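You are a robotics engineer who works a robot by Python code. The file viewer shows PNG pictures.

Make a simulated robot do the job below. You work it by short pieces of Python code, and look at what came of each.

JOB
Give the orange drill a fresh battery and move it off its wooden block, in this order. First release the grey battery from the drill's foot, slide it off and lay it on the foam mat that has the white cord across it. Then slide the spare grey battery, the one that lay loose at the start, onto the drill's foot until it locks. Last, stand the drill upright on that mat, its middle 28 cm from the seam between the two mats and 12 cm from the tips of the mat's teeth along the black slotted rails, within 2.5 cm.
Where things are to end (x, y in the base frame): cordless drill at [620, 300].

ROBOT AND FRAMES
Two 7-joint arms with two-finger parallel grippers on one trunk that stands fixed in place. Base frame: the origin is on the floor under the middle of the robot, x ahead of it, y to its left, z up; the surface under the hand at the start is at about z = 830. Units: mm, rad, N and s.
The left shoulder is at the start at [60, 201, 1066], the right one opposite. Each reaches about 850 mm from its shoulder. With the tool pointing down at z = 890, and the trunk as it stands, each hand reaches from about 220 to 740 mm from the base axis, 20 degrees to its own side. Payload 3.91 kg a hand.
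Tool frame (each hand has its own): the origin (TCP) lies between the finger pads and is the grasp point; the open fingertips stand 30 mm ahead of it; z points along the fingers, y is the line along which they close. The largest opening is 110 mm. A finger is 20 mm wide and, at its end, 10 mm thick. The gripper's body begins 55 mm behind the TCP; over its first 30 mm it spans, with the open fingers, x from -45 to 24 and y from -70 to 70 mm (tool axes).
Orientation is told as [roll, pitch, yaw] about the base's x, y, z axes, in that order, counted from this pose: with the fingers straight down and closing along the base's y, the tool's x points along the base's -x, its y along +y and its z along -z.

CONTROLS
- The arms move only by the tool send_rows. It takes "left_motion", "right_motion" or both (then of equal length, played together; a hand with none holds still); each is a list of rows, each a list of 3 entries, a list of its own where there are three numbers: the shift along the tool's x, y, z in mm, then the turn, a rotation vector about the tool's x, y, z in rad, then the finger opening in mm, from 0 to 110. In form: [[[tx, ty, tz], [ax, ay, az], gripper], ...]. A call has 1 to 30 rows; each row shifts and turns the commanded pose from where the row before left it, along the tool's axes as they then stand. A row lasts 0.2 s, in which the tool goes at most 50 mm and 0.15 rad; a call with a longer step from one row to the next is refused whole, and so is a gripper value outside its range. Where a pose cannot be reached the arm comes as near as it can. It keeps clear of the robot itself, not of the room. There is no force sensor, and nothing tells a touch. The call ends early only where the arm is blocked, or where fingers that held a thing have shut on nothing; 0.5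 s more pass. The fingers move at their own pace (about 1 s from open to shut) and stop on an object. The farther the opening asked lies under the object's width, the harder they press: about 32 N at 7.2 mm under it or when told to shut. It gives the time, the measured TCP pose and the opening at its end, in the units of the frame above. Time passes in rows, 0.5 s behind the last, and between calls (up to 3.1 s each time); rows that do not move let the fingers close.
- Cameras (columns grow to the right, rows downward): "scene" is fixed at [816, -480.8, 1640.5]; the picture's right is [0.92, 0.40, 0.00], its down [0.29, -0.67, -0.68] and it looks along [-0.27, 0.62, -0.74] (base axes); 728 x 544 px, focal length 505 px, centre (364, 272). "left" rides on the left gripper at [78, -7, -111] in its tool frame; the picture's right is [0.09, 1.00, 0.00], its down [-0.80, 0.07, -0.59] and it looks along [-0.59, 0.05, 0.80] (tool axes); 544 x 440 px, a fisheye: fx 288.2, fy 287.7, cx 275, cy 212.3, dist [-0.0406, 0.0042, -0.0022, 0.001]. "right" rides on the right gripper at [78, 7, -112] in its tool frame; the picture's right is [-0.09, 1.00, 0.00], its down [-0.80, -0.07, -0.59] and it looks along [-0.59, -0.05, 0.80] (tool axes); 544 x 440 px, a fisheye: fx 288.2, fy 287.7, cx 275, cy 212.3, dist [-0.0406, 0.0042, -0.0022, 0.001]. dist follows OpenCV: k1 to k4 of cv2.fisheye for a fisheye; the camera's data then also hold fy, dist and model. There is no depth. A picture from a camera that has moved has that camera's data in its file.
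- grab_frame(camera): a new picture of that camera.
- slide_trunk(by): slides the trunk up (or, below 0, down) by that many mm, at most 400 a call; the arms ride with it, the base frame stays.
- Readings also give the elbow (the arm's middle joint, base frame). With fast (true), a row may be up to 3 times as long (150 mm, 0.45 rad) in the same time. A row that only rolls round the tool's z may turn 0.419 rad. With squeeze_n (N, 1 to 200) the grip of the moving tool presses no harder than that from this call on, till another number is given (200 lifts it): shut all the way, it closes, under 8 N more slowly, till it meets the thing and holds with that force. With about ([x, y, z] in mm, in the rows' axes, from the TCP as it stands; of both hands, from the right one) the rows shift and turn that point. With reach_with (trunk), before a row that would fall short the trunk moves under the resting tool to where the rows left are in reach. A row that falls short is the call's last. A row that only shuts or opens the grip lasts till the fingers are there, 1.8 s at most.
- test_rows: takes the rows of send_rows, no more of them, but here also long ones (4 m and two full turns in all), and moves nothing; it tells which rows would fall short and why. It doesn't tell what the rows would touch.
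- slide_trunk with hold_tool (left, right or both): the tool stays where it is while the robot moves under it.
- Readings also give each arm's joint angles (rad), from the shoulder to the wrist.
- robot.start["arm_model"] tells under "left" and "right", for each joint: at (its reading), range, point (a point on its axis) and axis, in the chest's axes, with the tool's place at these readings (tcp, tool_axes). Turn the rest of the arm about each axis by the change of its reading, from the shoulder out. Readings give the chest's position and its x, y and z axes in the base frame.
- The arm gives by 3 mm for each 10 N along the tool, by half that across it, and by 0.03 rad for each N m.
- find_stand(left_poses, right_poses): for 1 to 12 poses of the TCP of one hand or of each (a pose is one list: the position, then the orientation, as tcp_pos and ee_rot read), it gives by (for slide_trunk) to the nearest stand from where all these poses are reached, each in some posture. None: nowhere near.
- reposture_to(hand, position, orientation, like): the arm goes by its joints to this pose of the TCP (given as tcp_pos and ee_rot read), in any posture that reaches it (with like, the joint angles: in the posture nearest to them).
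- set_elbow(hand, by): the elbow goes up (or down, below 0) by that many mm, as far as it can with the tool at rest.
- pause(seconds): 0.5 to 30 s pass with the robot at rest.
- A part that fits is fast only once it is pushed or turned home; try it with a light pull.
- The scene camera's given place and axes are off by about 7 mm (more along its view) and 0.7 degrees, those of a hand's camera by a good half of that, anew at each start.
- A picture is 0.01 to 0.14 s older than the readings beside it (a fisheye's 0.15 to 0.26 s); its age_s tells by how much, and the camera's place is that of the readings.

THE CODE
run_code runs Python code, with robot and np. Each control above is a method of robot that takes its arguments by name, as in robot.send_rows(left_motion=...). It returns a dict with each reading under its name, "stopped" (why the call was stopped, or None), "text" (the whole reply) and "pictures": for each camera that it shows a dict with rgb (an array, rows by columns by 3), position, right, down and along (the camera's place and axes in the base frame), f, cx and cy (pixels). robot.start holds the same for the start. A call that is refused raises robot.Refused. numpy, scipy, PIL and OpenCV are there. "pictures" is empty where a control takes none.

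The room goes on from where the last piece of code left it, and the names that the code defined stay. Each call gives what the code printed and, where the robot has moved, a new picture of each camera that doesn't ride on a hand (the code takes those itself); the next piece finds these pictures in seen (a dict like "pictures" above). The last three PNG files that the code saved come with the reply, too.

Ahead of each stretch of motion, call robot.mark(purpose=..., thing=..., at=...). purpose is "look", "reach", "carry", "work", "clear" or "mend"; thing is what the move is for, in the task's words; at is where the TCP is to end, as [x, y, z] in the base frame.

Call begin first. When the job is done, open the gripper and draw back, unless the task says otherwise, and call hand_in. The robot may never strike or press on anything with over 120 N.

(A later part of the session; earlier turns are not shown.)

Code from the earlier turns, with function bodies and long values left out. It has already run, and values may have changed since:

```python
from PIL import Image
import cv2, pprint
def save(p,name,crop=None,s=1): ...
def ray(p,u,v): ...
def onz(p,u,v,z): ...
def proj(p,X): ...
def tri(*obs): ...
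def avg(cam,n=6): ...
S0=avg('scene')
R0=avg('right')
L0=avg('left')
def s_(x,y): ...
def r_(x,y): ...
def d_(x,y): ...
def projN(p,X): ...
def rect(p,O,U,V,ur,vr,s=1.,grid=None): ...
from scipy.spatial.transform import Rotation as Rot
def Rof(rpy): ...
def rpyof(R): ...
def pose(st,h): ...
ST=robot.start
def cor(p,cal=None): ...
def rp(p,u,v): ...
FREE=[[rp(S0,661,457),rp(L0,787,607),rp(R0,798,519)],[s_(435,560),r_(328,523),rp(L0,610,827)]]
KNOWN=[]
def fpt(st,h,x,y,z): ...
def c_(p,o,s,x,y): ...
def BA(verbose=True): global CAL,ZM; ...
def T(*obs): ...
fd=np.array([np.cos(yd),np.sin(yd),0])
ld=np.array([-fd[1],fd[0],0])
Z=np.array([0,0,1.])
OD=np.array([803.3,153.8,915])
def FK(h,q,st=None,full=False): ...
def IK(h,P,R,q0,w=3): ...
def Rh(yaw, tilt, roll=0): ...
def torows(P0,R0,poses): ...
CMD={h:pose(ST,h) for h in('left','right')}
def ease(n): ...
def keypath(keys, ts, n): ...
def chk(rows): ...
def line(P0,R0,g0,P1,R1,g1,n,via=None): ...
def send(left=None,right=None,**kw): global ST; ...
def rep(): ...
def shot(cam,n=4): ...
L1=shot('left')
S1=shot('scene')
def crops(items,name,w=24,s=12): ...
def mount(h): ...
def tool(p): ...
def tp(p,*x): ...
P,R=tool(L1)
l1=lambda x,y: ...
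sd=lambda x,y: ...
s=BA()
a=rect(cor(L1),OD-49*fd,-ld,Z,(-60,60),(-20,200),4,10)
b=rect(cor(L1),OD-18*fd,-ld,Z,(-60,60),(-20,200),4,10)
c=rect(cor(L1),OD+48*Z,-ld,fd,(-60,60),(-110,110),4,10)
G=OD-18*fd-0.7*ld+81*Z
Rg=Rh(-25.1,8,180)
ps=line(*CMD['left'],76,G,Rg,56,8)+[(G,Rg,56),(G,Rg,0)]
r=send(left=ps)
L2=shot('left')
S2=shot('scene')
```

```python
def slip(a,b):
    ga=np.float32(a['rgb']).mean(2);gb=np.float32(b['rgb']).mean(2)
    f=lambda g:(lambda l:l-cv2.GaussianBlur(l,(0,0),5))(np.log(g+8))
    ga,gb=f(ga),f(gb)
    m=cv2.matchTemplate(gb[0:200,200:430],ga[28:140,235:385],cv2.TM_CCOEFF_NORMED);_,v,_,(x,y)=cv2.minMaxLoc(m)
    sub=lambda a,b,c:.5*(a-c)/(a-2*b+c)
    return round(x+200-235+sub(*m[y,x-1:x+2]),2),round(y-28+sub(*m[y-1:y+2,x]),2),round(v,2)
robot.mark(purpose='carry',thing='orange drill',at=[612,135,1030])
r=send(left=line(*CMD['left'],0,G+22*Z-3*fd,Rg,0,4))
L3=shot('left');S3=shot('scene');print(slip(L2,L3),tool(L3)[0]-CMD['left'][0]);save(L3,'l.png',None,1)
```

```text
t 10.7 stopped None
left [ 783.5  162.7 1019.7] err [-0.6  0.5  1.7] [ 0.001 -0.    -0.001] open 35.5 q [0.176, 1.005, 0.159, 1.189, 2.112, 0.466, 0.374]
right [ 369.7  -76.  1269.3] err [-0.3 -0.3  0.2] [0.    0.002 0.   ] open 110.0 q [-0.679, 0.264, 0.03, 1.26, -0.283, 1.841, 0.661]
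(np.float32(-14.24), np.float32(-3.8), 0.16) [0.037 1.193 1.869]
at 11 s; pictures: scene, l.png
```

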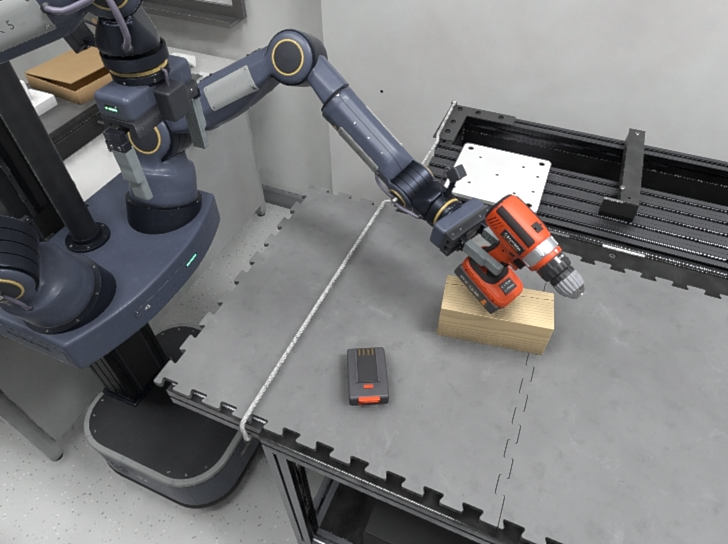

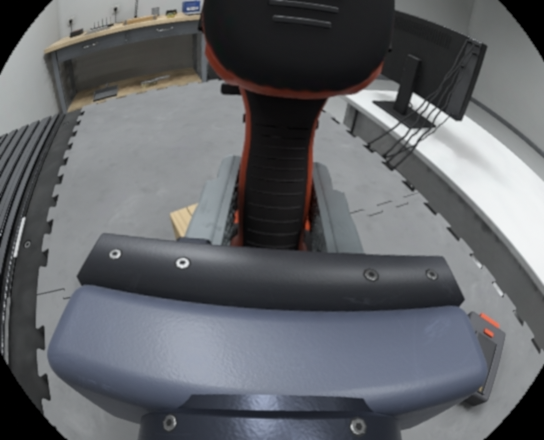

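```python
save(S3,'s.png',(400,160,600,370),5)
a=rect(cor(S3),OD-31*ld,fd,Z,(-130,150),(-30,260),3,20)
b=rect(cor(S2),OD-31*ld,fd,Z,(-130,150),(-30,260),3,20)
Image.fromarray(np.hstack([a,b])).save('a.png')
save(L3,'l.png',(150,0,420,270),3.5)
```

```text
at 11 s; pictures: s.png, a.png, l.png
```

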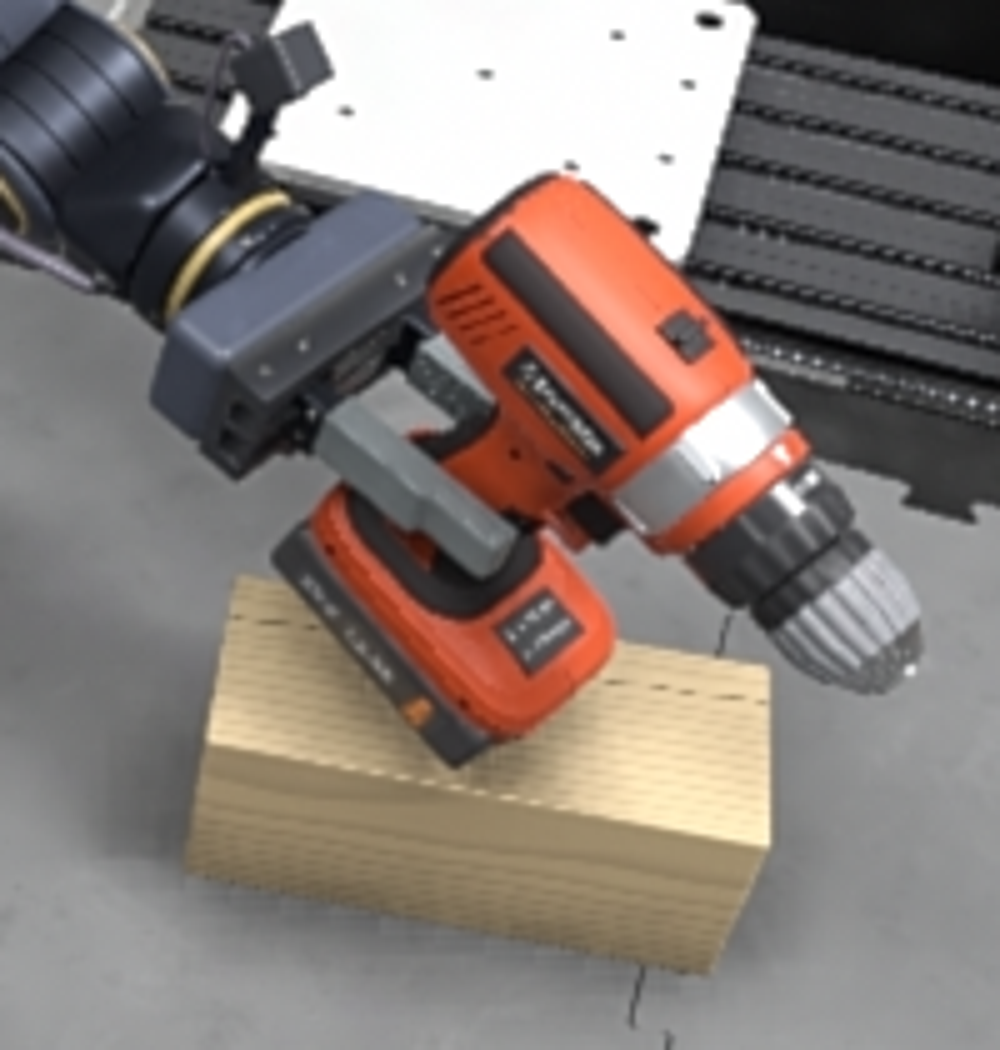

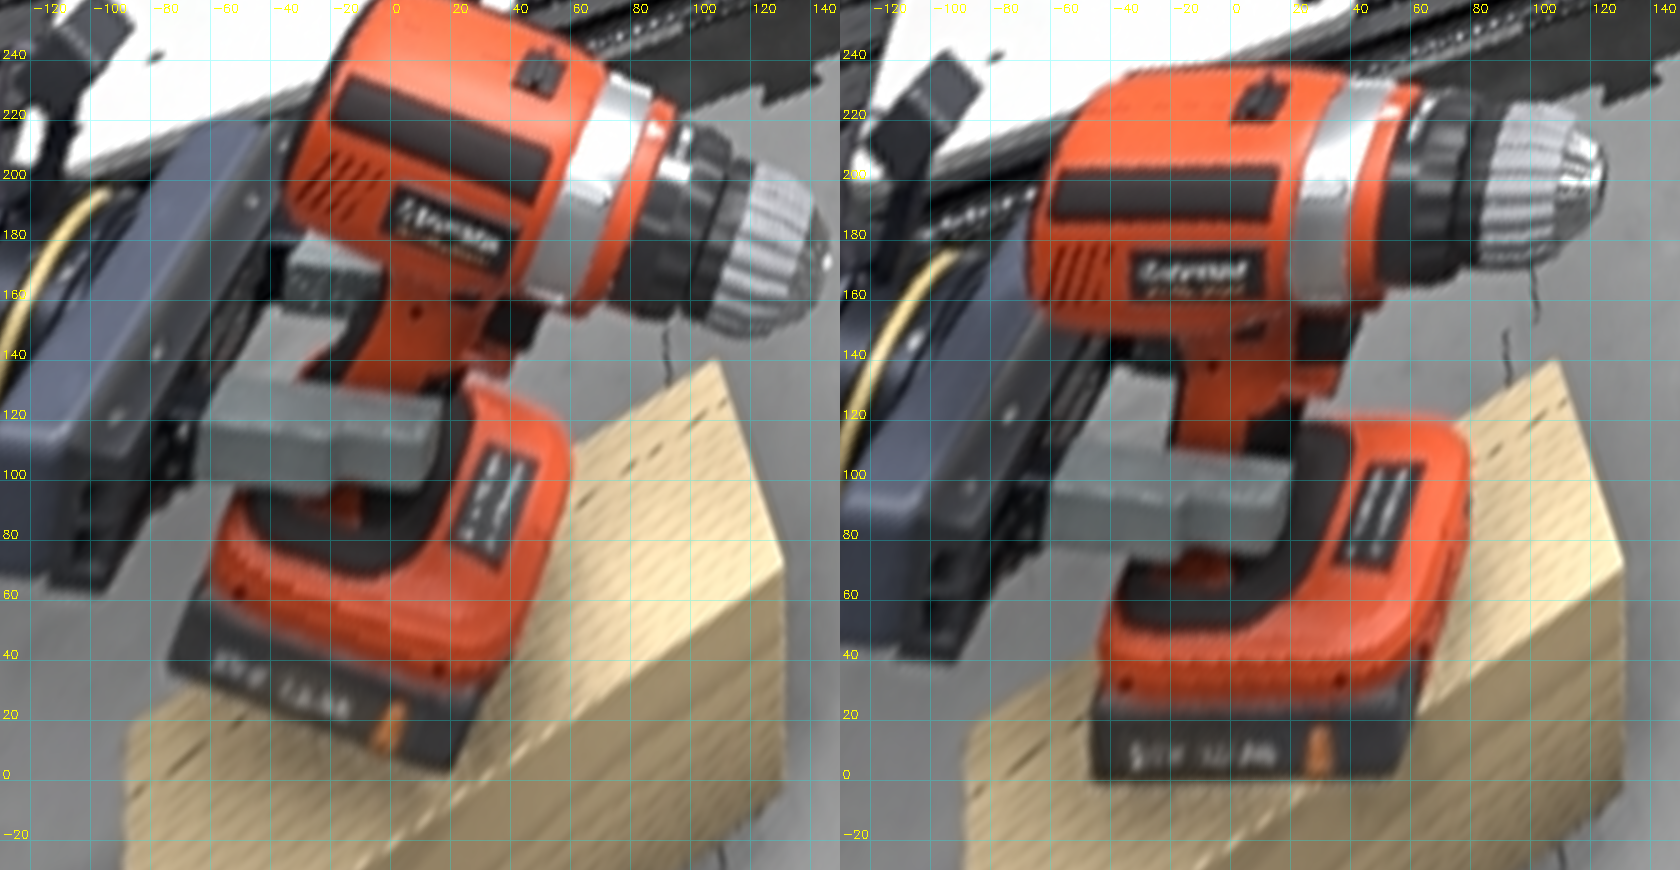

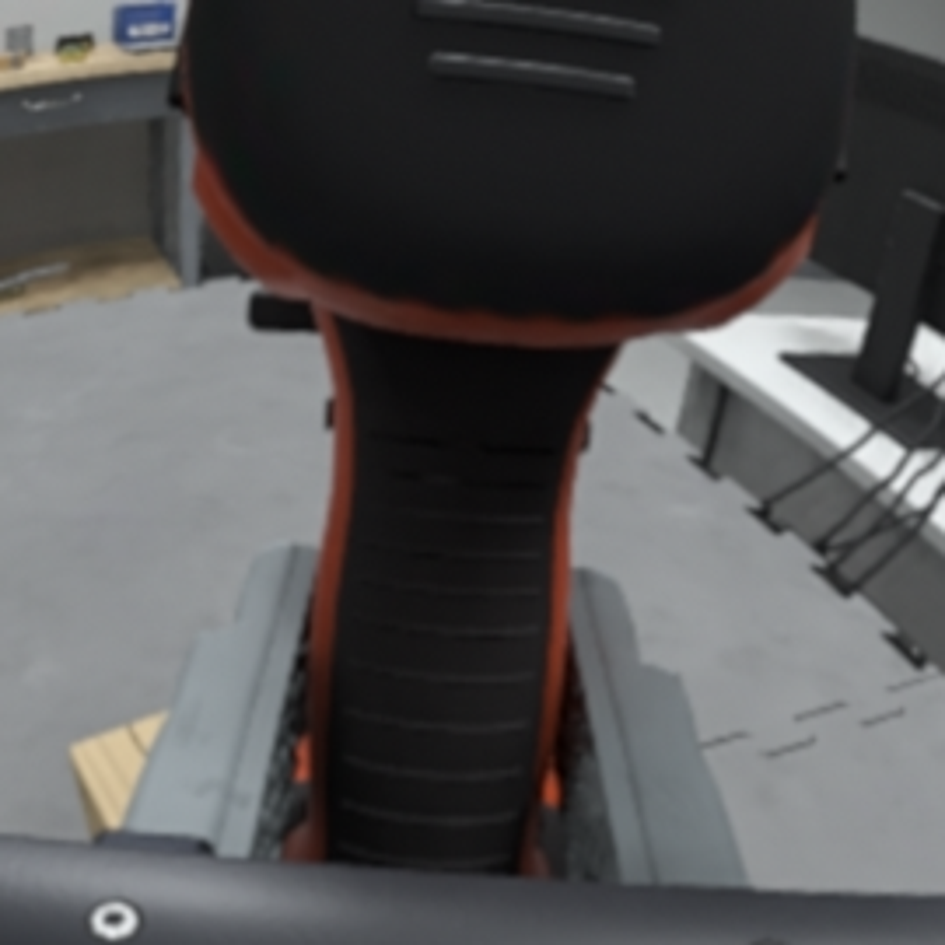

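```python
P0=CMD['left'][0].copy();v0=np.array([-44.2,87.3]);ps=[]
for t in ease(8):
    a=np.radians(21.2)*t;v=np.array([v0[0]*np.cos(a)-v0[1]*np.sin(a),v0[0]*np.sin(a)+v0[1]*np.cos(a)])-v0
    ps.append((P0+v[0]*fd+v[1]*Z,Rg,0))
print(ps[-1][0]-G)
robot.mark(purpose='mend',thing='orange drill',at=ps[-1][0].round().tolist())
r=send(left=ps)
L4=shot('left');S4=shot('scene');print(slip(L2,L4),tool(L4)[0]-CMD['left'][0]);save(L4,'l.png',None,1)
a=rect(cor(S4),OD-31*ld,fd,Z,(-160,120),(-30,260),3,20)
Image.fromarray(a).save('a.png')
def onplane(p,u,v,O,N):
    o,d=ray(cor(p),u,v);return o+d*((np.array(O)-o)@N)/(d@N)
P,R=tool(L0)
for xy in((640,205),(708,150)): print(R.T@(onplane(*c_(S0,(270,0),10,*xy),P-45*R[:,0],R[:,0])-P))
P,R=tool(R0)
for xy in((600,365),(705,290),(545,170),(660,90)): print(R.T@(onplane(*c_(S0,(90,70),7,*xy),P-45*R[:,0],R[:,0])-P))
for xy in((350,480),(305,380)): print(R.T@(onplane(*c_(S0,(90,70),7,*xy),P-24*R[:,0],R[:,0])-P))
```

```text
[-28.479  13.645   0.108]
t 12.5 stopped None
left [758.9 173.6 999. ] err [ 0.6 -1.   2.9] [-0.006 -0.003  0.002] open 35.4 q [0.213, 0.983, 0.138, 1.306, 2.192, 0.56, 0.274]
right [ 370.1  -76.  1269. ] err [ 0.1 -0.3 -0.1] [ 0.     0.002 -0.001] open 110.0 q [-0.677, 0.264, 0.028, 1.258, -0.283, 1.841, 0.66]
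(np.float32(0.56), np.float32(0.07), 0.95) [1.506 1.474 2.539]
[-45.    -13.805 -61.194]
[-45.     12.038 -60.48 ]
[-45.    -15.839 -60.32 ]
[-45.     12.04  -58.914]
[-45.    -14.615 -93.975]
[-45.     14.597 -93.306]
[-24.    -54.084 -56.194]
[-24.    -55.3   -74.848]
at 13 s; pictures: scene, l.png, a.png
```

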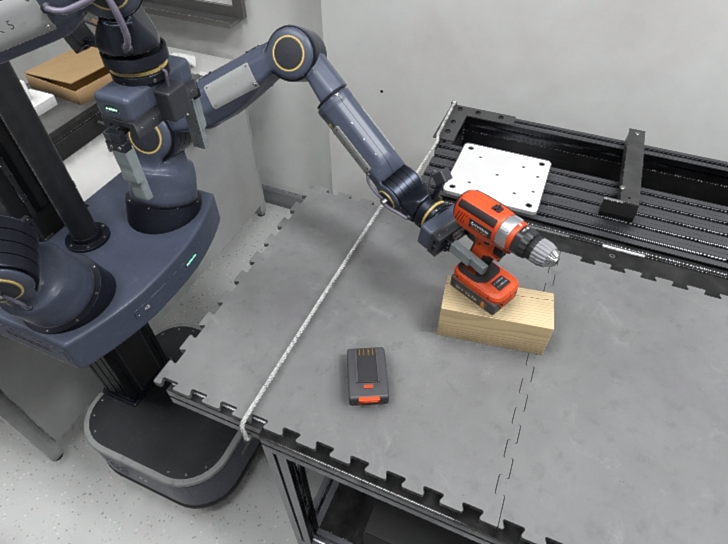

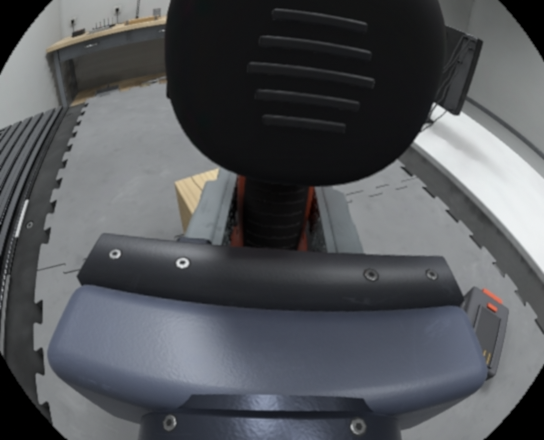

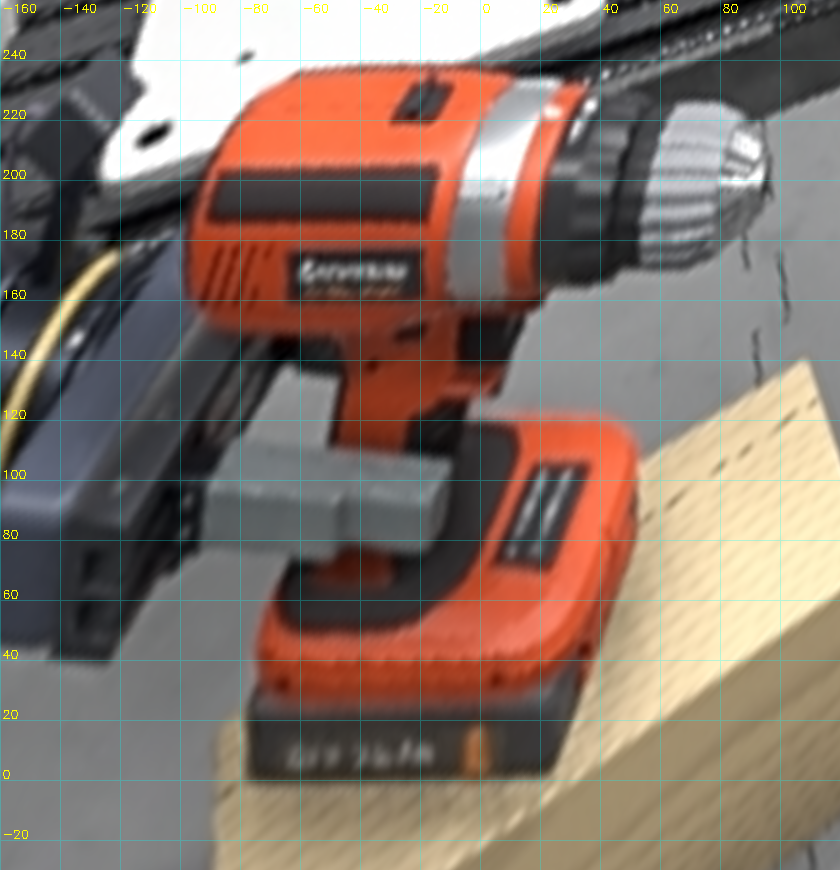

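```python
B=np.stack([fd,ld,Z],1)
print('tool L2',(tool(L2)[0]-OD)@B,'cam',(cor(L2)['position']-OD)@B)
save(L1,'l.png',(240,0,340,100),9)
save(S4,'s.png',(435,235,525,325),11)
for a,b in(((549/2,80/2),(492/2,133/2)),((614/2,86/2),(748/2,164/2)),((553/2,108/2),(524/2,238/2)),((601/2,113/2),(690/2,255/2))):
    X,e=T((L1,*a),(L2,*b));print((X-OD)@B,e)
```

```text
tool L2 [-16.904  -0.449  82.575] cam [-116.307    4.448  175.154]
[-81.355   8.258 165.6  ] [np.float64(0.2), np.float64(0.2)]
[-77.365  -9.789 164.9  ] [np.float64(0.4), np.float64(0.4)]
[-77.902   6.143 156.5  ] [np.float64(0.4), np.float64(0.4)]
[-76.963  -7.157 156.2  ] [np.float64(0.1), np.float64(0.1)]
at 13 s; pictures: l.png, s.png
```

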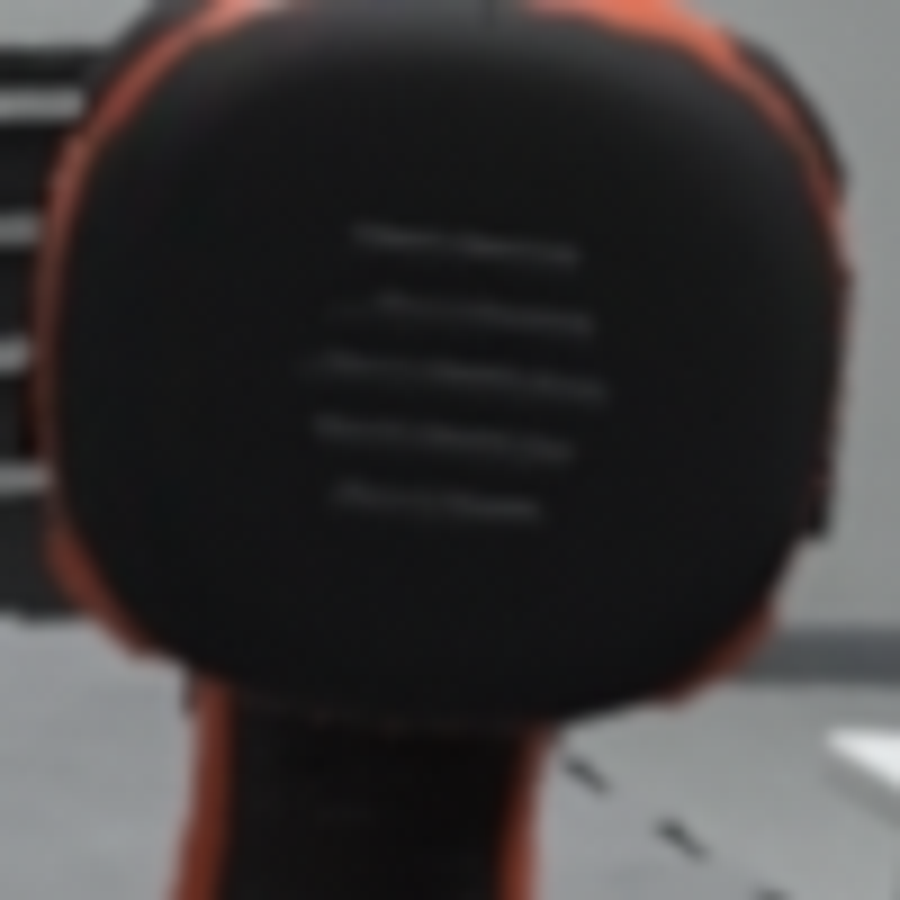

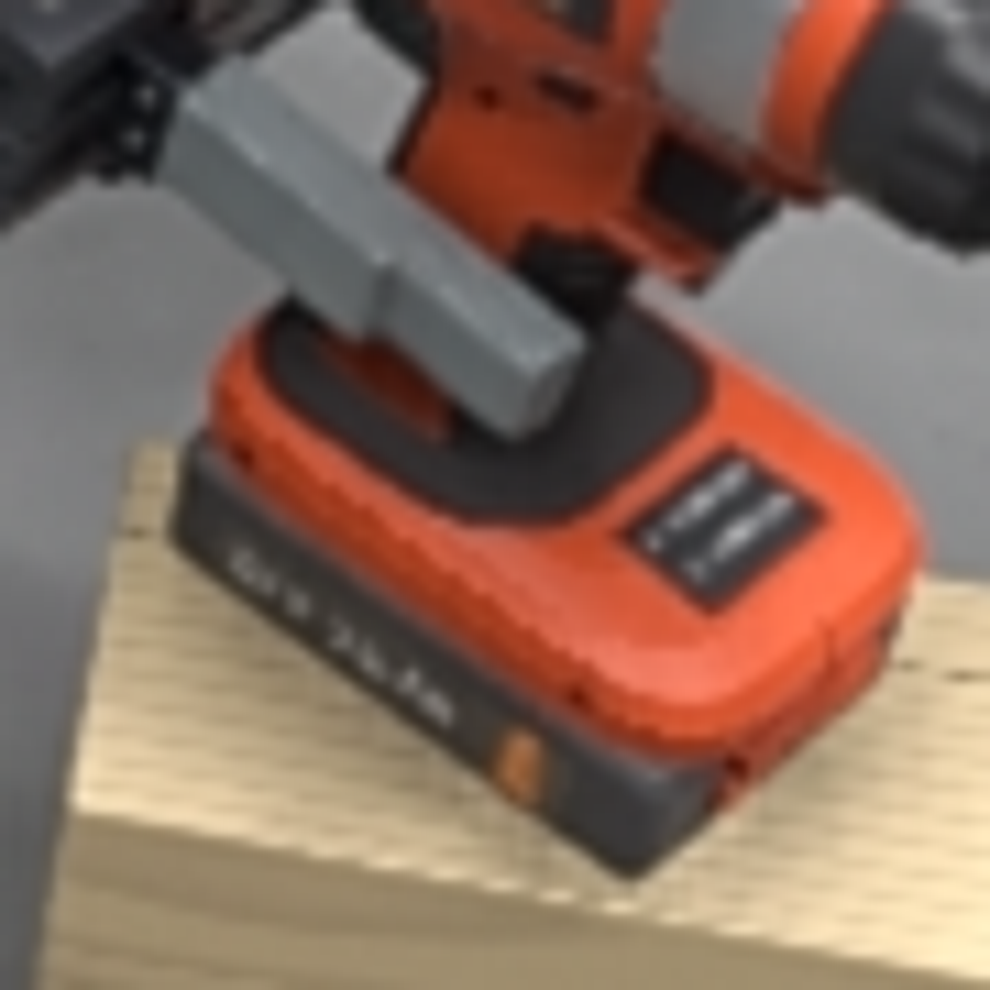

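```python
Pc=CMD['left'][0];yg=np.radians(-25.1);fg=np.array([np.cos(yg),np.sin(yg),0]);lg=np.array([-fg[1],fg[0],0]);Bg=np.stack([fg,lg,Z],1)
s4=lambda x,y:c_(S4,(435,235),11,x,y)
print('tip expected',(Rg@np.array([10,17.7,30]))@Bg)
for n,xy,off in(('tip',(588,345),-17.7),('bot rear',(168,535),-33),('bot mid',(400,712),-32.3),('bot front',(622,882),-33),('seam',(400,607),-31.5),('screwA',(245,458),-33),('screwB',(577,697),-33),('crease',(440,570),-33),('frontseam',(830,640),0)):
    print(n,((onplane(*s4(*xy),Pc+off*lg,lg)-Pc)@Bg).round(1))
for n,xy in(('bot',(540,668)),('seam',(555,540)),('crease',(558,455))): print(n,((onplane(*l1(*xy),OD-45*fd,fd)-tool(L2)[0])@Bg).round(1))
```

```text
tip expected [ 31.1   -17.7     5.727]
tip [ 33.1 -17.7   9.2]
bot rear [-26.6 -33.  -75.9]
bot mid [ 24.7 -32.3 -77.5]
bot front [ 72.2 -33.  -77.3]
seam [ 19.6 -31.5 -55.4]
screwA [-14.5 -33.  -45.8]
screwB [ 55.5 -33.  -44.8]
crease [ 26.  -33.  -39.2]
frontseam [ 78.3  -0.  -36.6]
bot [-28.1   0.2 -82.5]
seam [-28.1   0.  -55.5]
crease [-28.1   0.9 -39.5]
at 13 s; pictures: none, as the robot has not moved
```

```python
G2=Pc+11*fg-37*Z;Rg2=Rh(-25.1,10,180)
robot.mark(purpose='mend',thing='orange drill',at=G2.round().tolist())
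r=send(left=[(Pc,Rg,88)]+line(Pc,Rg,88,G2,Rg2,88,5))
L5=shot('left');S5=shot('scene');save(L5,'l.png',None,2);save(S5,'s.png',(415,225,525,325),9);print(tool(L5)[0]-G2)
```

```text
t 14.9 stopped None
left [767.5 169.9 958.9] err [-0.7 -0.  -0.2] [ 0.001 -0.005  0.   ] open 87.7 q [0.211, 1.073, 0.126, 1.236, 2.176, 0.55, 0.271]
right [ 369.8  -76.  1269.1] err [-0.2 -0.3  0. ] [0.    0.002 0.   ] open 110.0 q [-0.677, 0.264, 0.028, 1.258, -0.283, 1.841, 0.66]
[0.709 1.785 0.481]
at 15 s; pictures: scene, l.png, s.png
```

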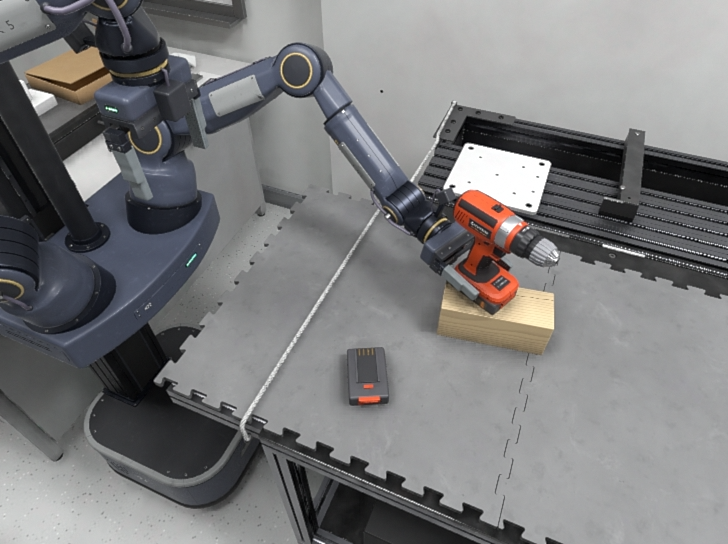

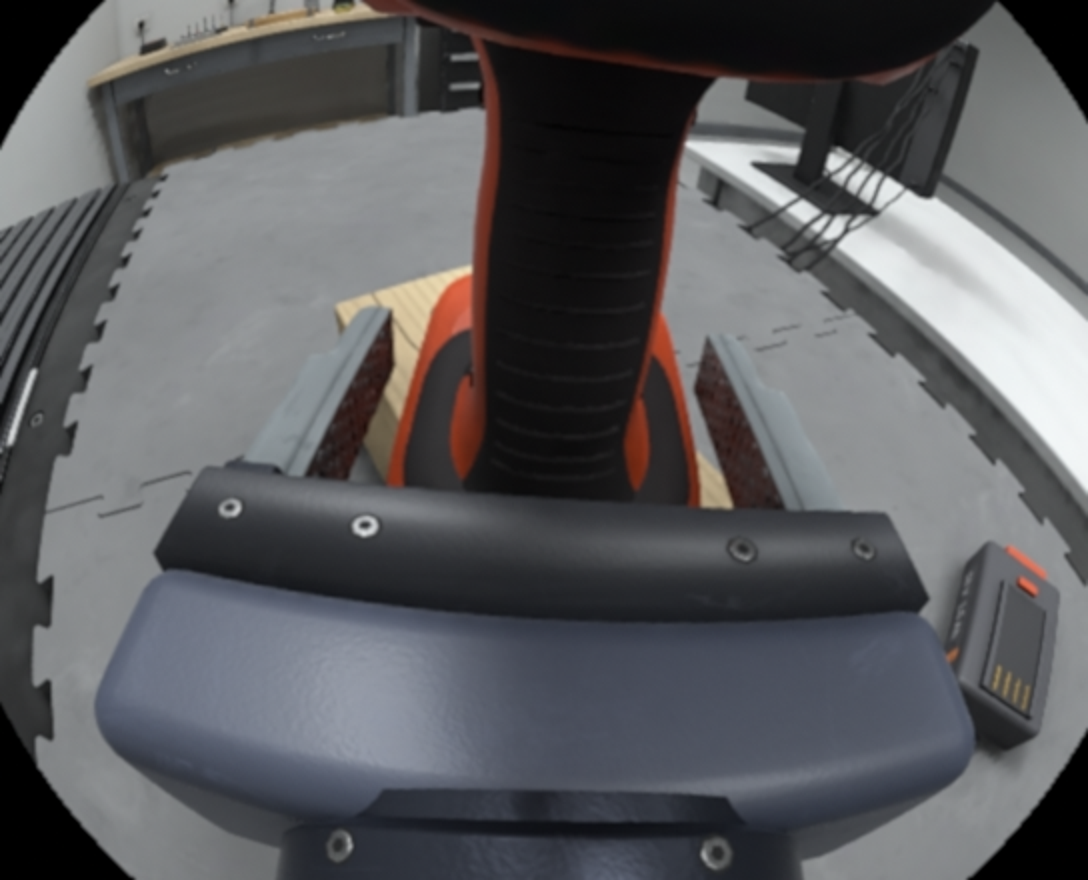

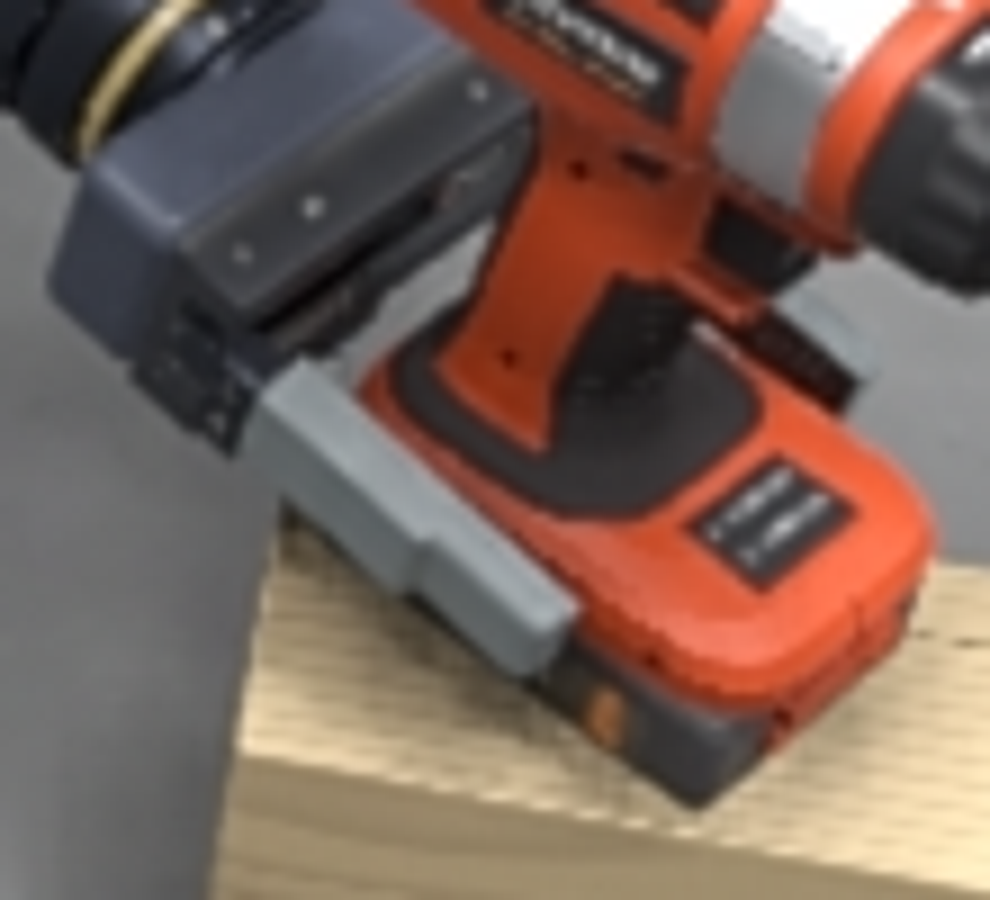

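```python
s5=lambda x,y:c_(S5,(415,225),9,x,y)
print('tip',((onplane(*s5(583,607),Pc-43.85*lg,lg)-Pc)@Bg).round(1),'expected',(G2-Pc+Rg2@np.array([10,43.85,30]))@Bg)
print('far tip top',((onplane(*s5(862,372),Pc+43.85*lg,lg)-Pc)@Bg).round(1))
P,R=tool(L5)
a=rect(cor(L5),P-5*Z,R[:,1],np.cross(Z,R[:,1]),(-60,60),(-50,80),7,10)
Image.fromarray(a).save('a.png')
save(L5,'l.png',(455,260,544,385),8)
```

```text
tip [ 44.  -43.9 -30.1] expected [ 42.281 -43.85  -32.361]
far tip top [ 43.1  43.8 -27.1]
at 15 s; pictures: a.png, l.png
```

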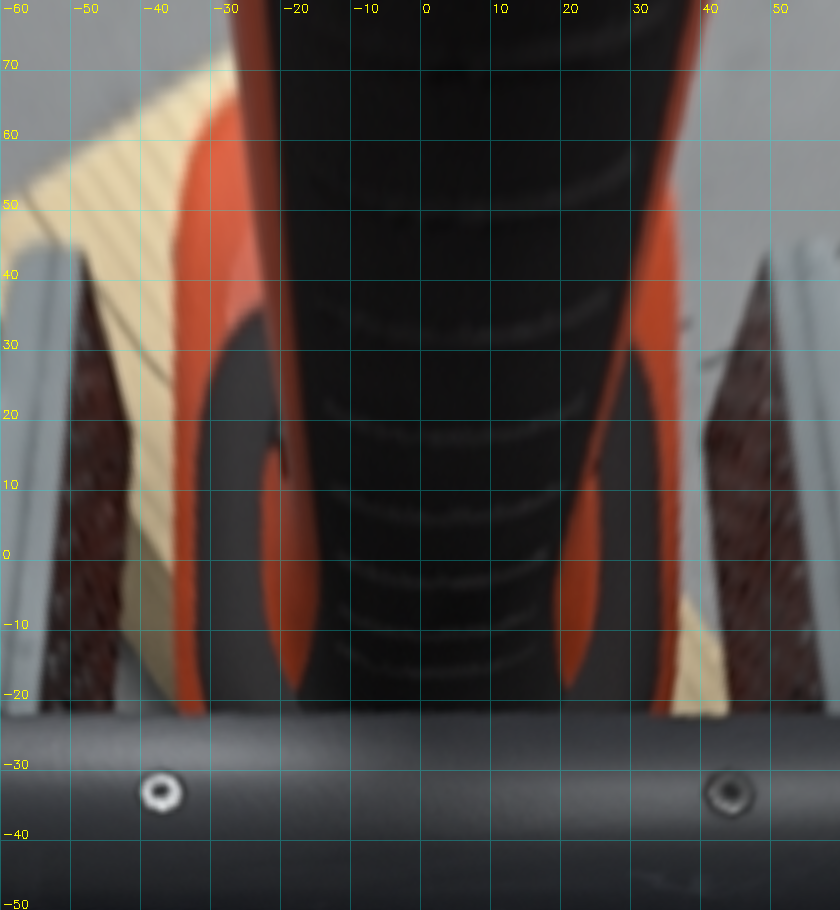

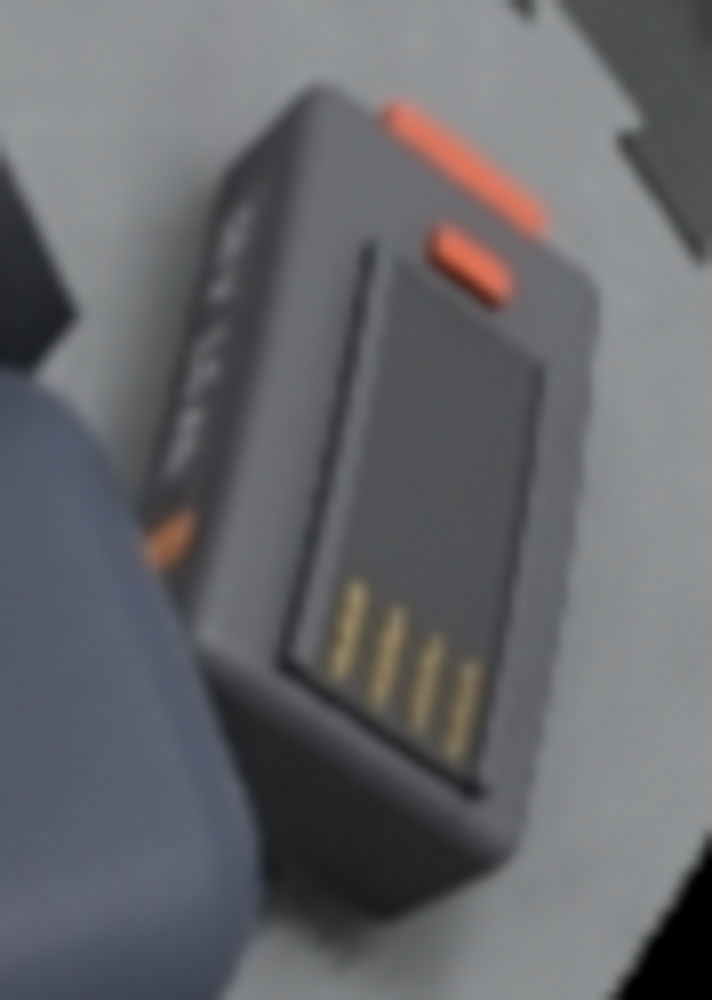

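```python
G2=G2-1.0*lg+0.8*Z
r=send(left=[(G2,Rg2,80),(G2,Rg2,0)])
L6=shot('left');S6=shot('scene')
robot.mark(purpose='carry',thing='orange drill',at=[610,135,995])
r=send(left=line(G2,Rg2,0,G2+8*Z,Rg2,0,3))
L7=shot('left');S7=shot('scene')
def slip(a,b):
    out=[]
    f=lambda p:(lambda l:l-cv2.GaussianBlur(l,(0,0),5))(np.log(np.float32(p['rgb'])+8))
    ga,gb=f(a),f(b)
    for (x0,y0,x1,y1) in((252,12,335,75),(252,110,315,200)):
        m=cv2.matchTemplate(gb[y0-12:y1+12,x0-12:x1+12],ga[y0:y1,x0:x1],cv2.TM_CCOEFF_NORMED);_,v,_,(x,y)=cv2.minMaxLoc(m)
        sub=lambda z:.5*(z[0]-z[2])/(z[0]-2*z[1]+z[2]) if len(z)==3 else 0
        out.append((round(float(x-12+sub(m[y,max(x-1,0):x+2])),2),round(float(y-12+sub(m[max(y-1,0):y+2,x])),2),round(v,2)))
    return out
print(slip(L5,L6),slip(L6,L7));print(tool(L6)[0]-G2,tool(L7)[0]-G2)
Image.fromarray(np.hstack([L6['rgb'],L7['rgb']]).astype(np.uint8)).save('l.png');save(S7,'s.png',(415,225,525,325),9)
```

```text
t 16.2 stopped None
left [766.  169.8 960.8] err [-1.8  0.8  0.9] [ 0.    -0.003  0.001] open 73.6 q [0.209, 1.07, 0.127, 1.239, 2.182, 0.546, 0.269]
right [ 369.7  -76.  1269.1] err [-0.3 -0.3  0. ] [0.    0.002 0.   ] open 110.0 q [-0.677, 0.265, 0.028, 1.258, -0.283, 1.841, 0.66]
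t 17.5 stopped None
left [766.9 168.7 968.5] err [-0.9 -0.3  0.6] [0.002 0.004 0.003] open 73.6 q [0.206, 1.049, 0.129, 1.251, 2.175, 0.531, 0.279]
right [ 370.1  -75.8 1269.2] err [ 0.1 -0.1  0.1] [0.    0.002 0.   ] open 110.0 q [-0.679, 0.264, 0.03, 1.26, -0.283, 1.841, 0.661]
[(-2.57, -0.03, 0.97), (-0.87, 0.92, 0.82)] [(-0.1, 0.02, 0.98), (-0.02, 0.02, 0.95)]
[-0.135  0.988  0.936] [-0.299  1.182  8.527]
at 17 s; pictures: scene, l.png, s.png
```

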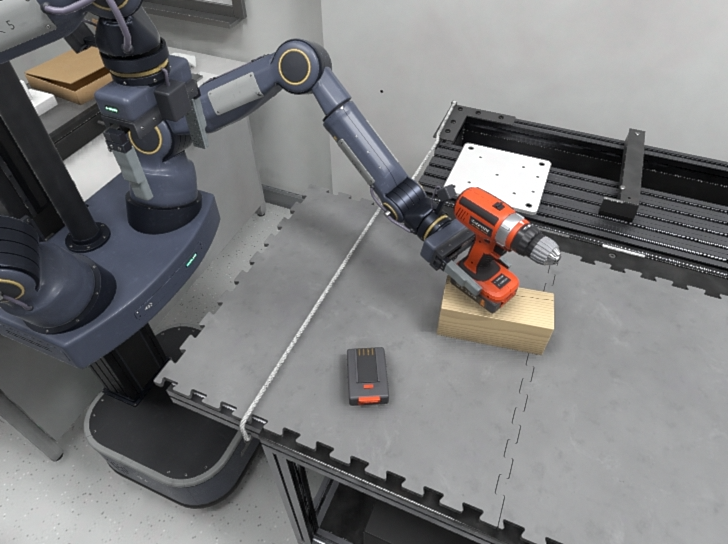

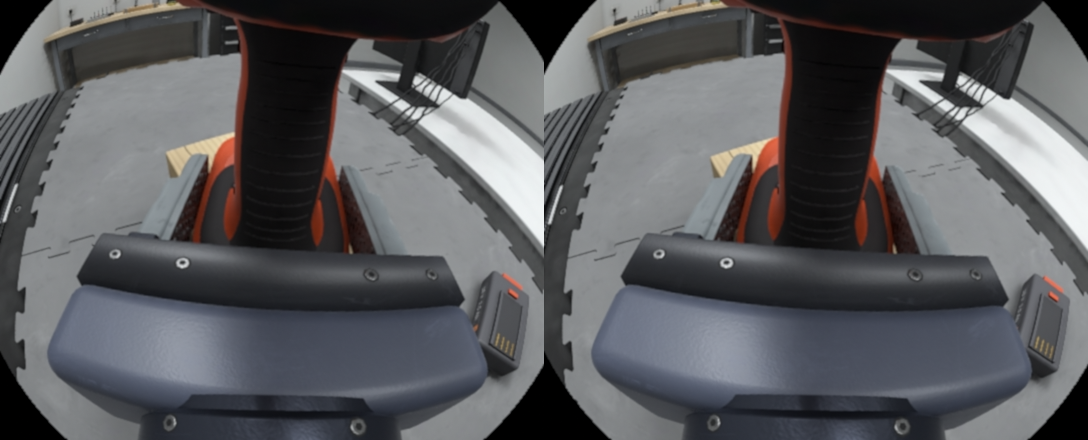

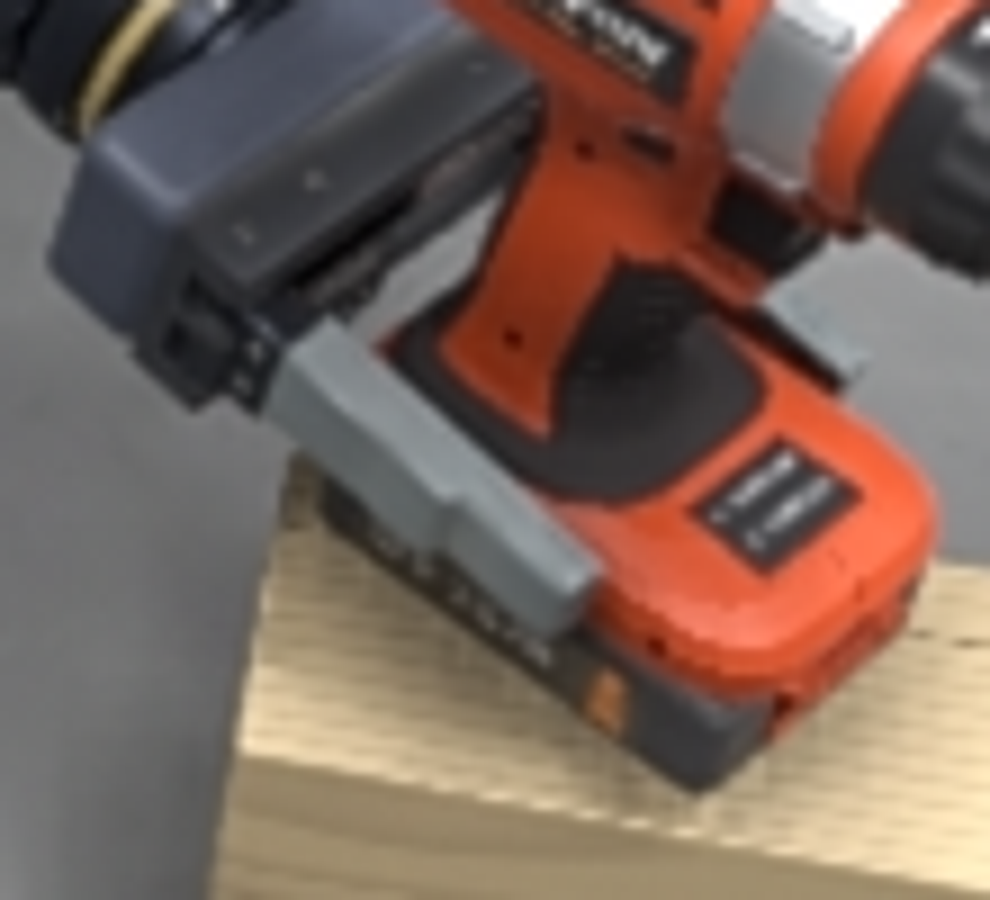

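```python
YW=-63.;f=np.array([np.cos(np.radians(YW)),np.sin(np.radians(YW)),0]);l=np.array([-f[1],f[0],0]);BW=np.stack([f,l,Z],1)
W=np.array([620,125,950.])
PL=W-10*f+44.6*Z;RL=Rh(YW,10,180)
RR=Rh(YW+90,7,0);PRp=W+2.5*f-33*l+13*Z-75*RR[:,2]
n=17
pl=line(*CMD['left'],0,PL,RL,0,n,via=CMD['left'][0]+np.array([-35,5,35]))
pr=line(*CMD['right'],110,PRp,RR,110,n,via=[420,10,1040])
print(chk(torows(*CMD['left'],pl)),chk(torows(*CMD['right'],pr)))
PR1=PRp+85*RR[:,2]
exl=[pl[-1]]*3;exr=[(PR1,RR,110),(PR1+85*f,RR,110),(np.array([790,-85,860.]),Rh(27,35,0),110)]
t=robot.test_rows(left_motion=torows(*CMD['left'],pl+exl),right_motion=torows(*CMD['right'],pr+exr))['text'];print(t)
if t.startswith('every'):
    robot.mark(purpose='carry',thing='orange drill',at=PL.round().tolist())
    r=send(left=pl,right=pr)
    L8=shot('left');S8=shot('scene');R8=shot('right');print(slip(L6,L8));save(R8,'r.png',None,2);save(L8,'l.png',None,2)
    print(tool(L8)[0]-PL,tool(R8)[0]-PRp)
```

```text
(np.float64(13.484591093906637), np.float64(0.04997211519792238)) (np.float64(29.21193554321744), np.float64(0.11407647693822344))
every row is in reach
t 20.1 stopped stopped in row 7 (left hand): the held thing left the tool; the commanded pose is now the measured one
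time: 20.1
left_tcp_pos: [730.6, 166.9, 988.7]
left_ee_rot: [0.024, 1.399, 2.488]
left_opening: 40.4
left_joint angles: [0.267, 0.976, 0.131, 1.283, 1.686, 0.667, 0.656]
left_elbow: [333.7, 335.2, 1219.8]
right_tcp_pos: [411.9, -16.9, 1123.9]
right_ee_rot: [0.095, -0.514, 0.114]
right_opening: 110.0
right_joint angles: [-1.19, 0.241, -0.534, 1.902, -0.454, 0.787, 0.742]
right_elbow: [91.7, -243.1, 1402.2]
left joints allow a turn about the tool's z of: [3.665, -2.269]
right joints allow a turn about the tool's z of: [2.967, -3.84]
trunk travel left (down, up): [-510.0, 80.0]
chest position: [1.9, 1.0, 1065.7]
chest axes: [[1.0, 0.0001, -0.002], [-0.0001, 1.0, -0.0007], [0.002, 0.0007, 1.0]]
stopped in row 7 (left hand): the held thing left the tool; the commanded pose is now the measured one
left [730.6 166.9 988.7] err [115.1  33.   -5.9] [-0.005  0.001  0.422] open 40.4 q [0.267, 0.976, 0.131, 1.283, 1.686, 0.667, 0.656]
right [ 411.9  -16.9 1123.9] err [-113.5  -90.9  151.8] [-0.217  0.912 -0.249] open 110.0 q [-1.19, 0.241, -0.534, 1.902, -0.454, 0.787, 0.742]
[(-4.26, -7.05, 0.05), (9.56, -2.29, 0.07)]
[116.593  34.198  -4.841] [-111.979  -90.819  152.112]
at 20 s; pictures: scene, r.png, l.png
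```

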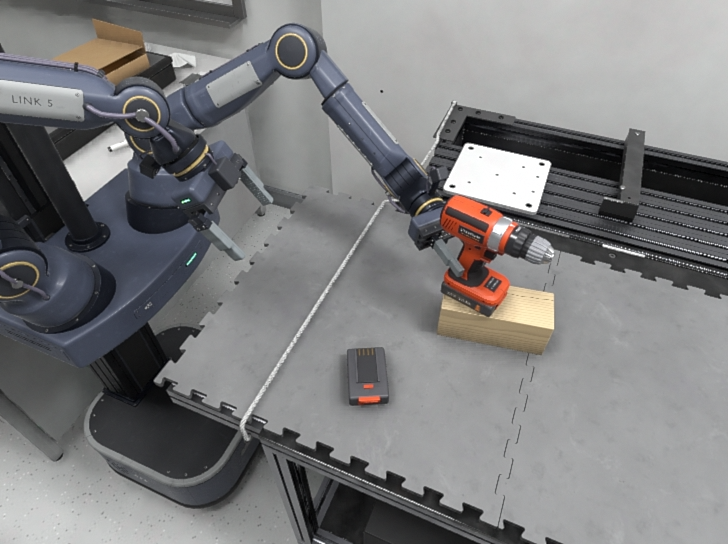

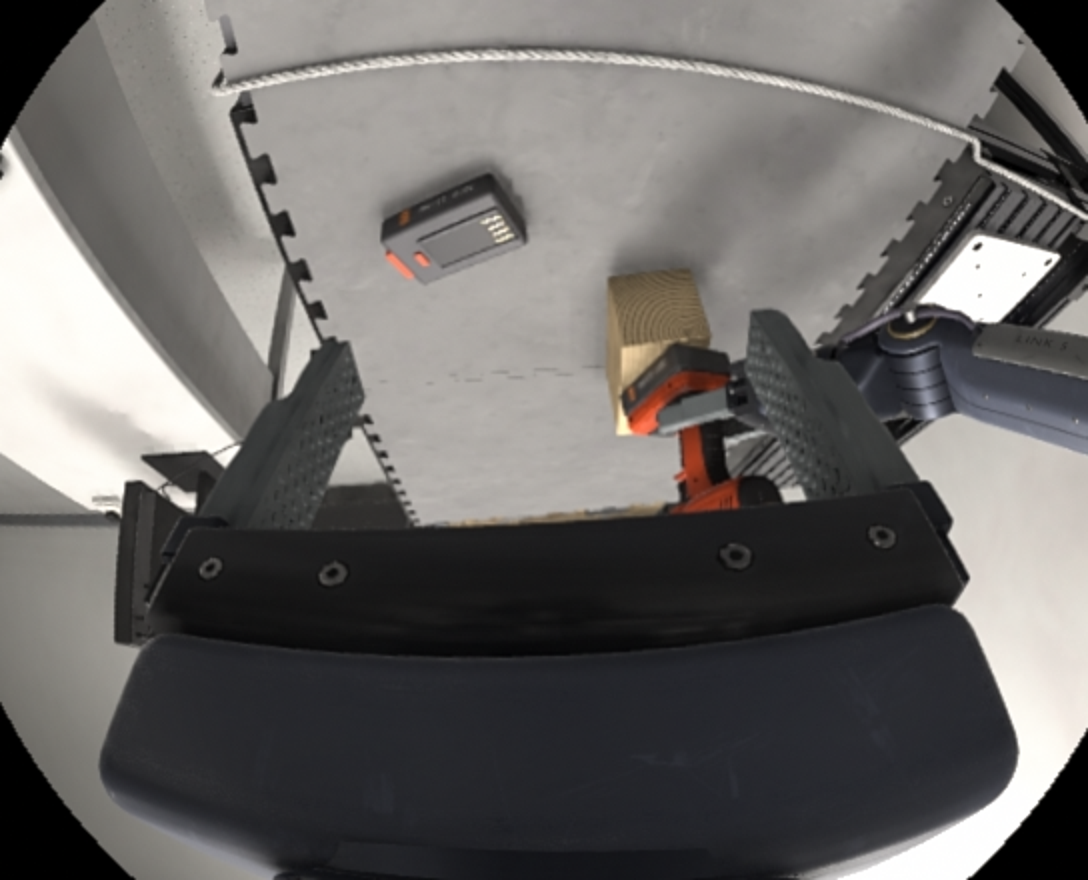

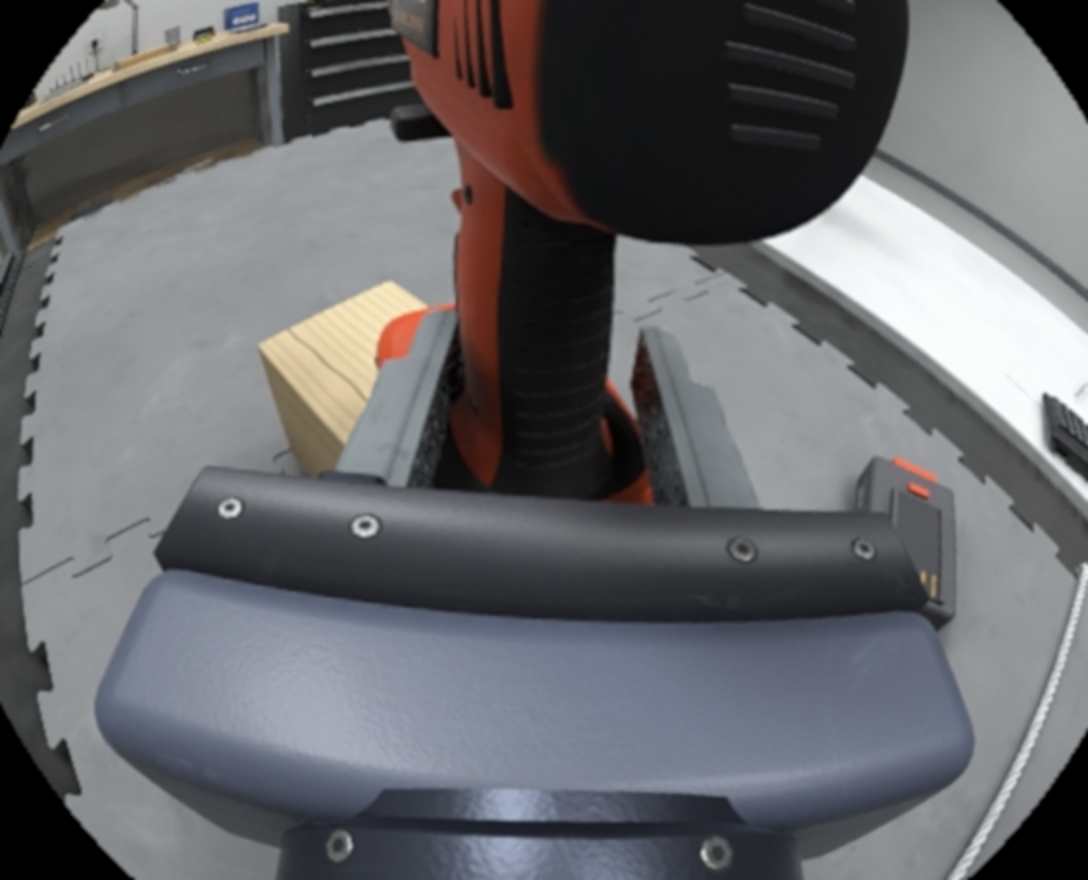

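```python
for h,p in(('left',L8),('right',R8)): CMD[h]=pose(ST,h)
save(S8,'s.png',(425,240,525,340),10)
save(R8,'r.png',(295,125,400,260),8)
```

```text
at 20 s; pictures: s.png, r.png
```

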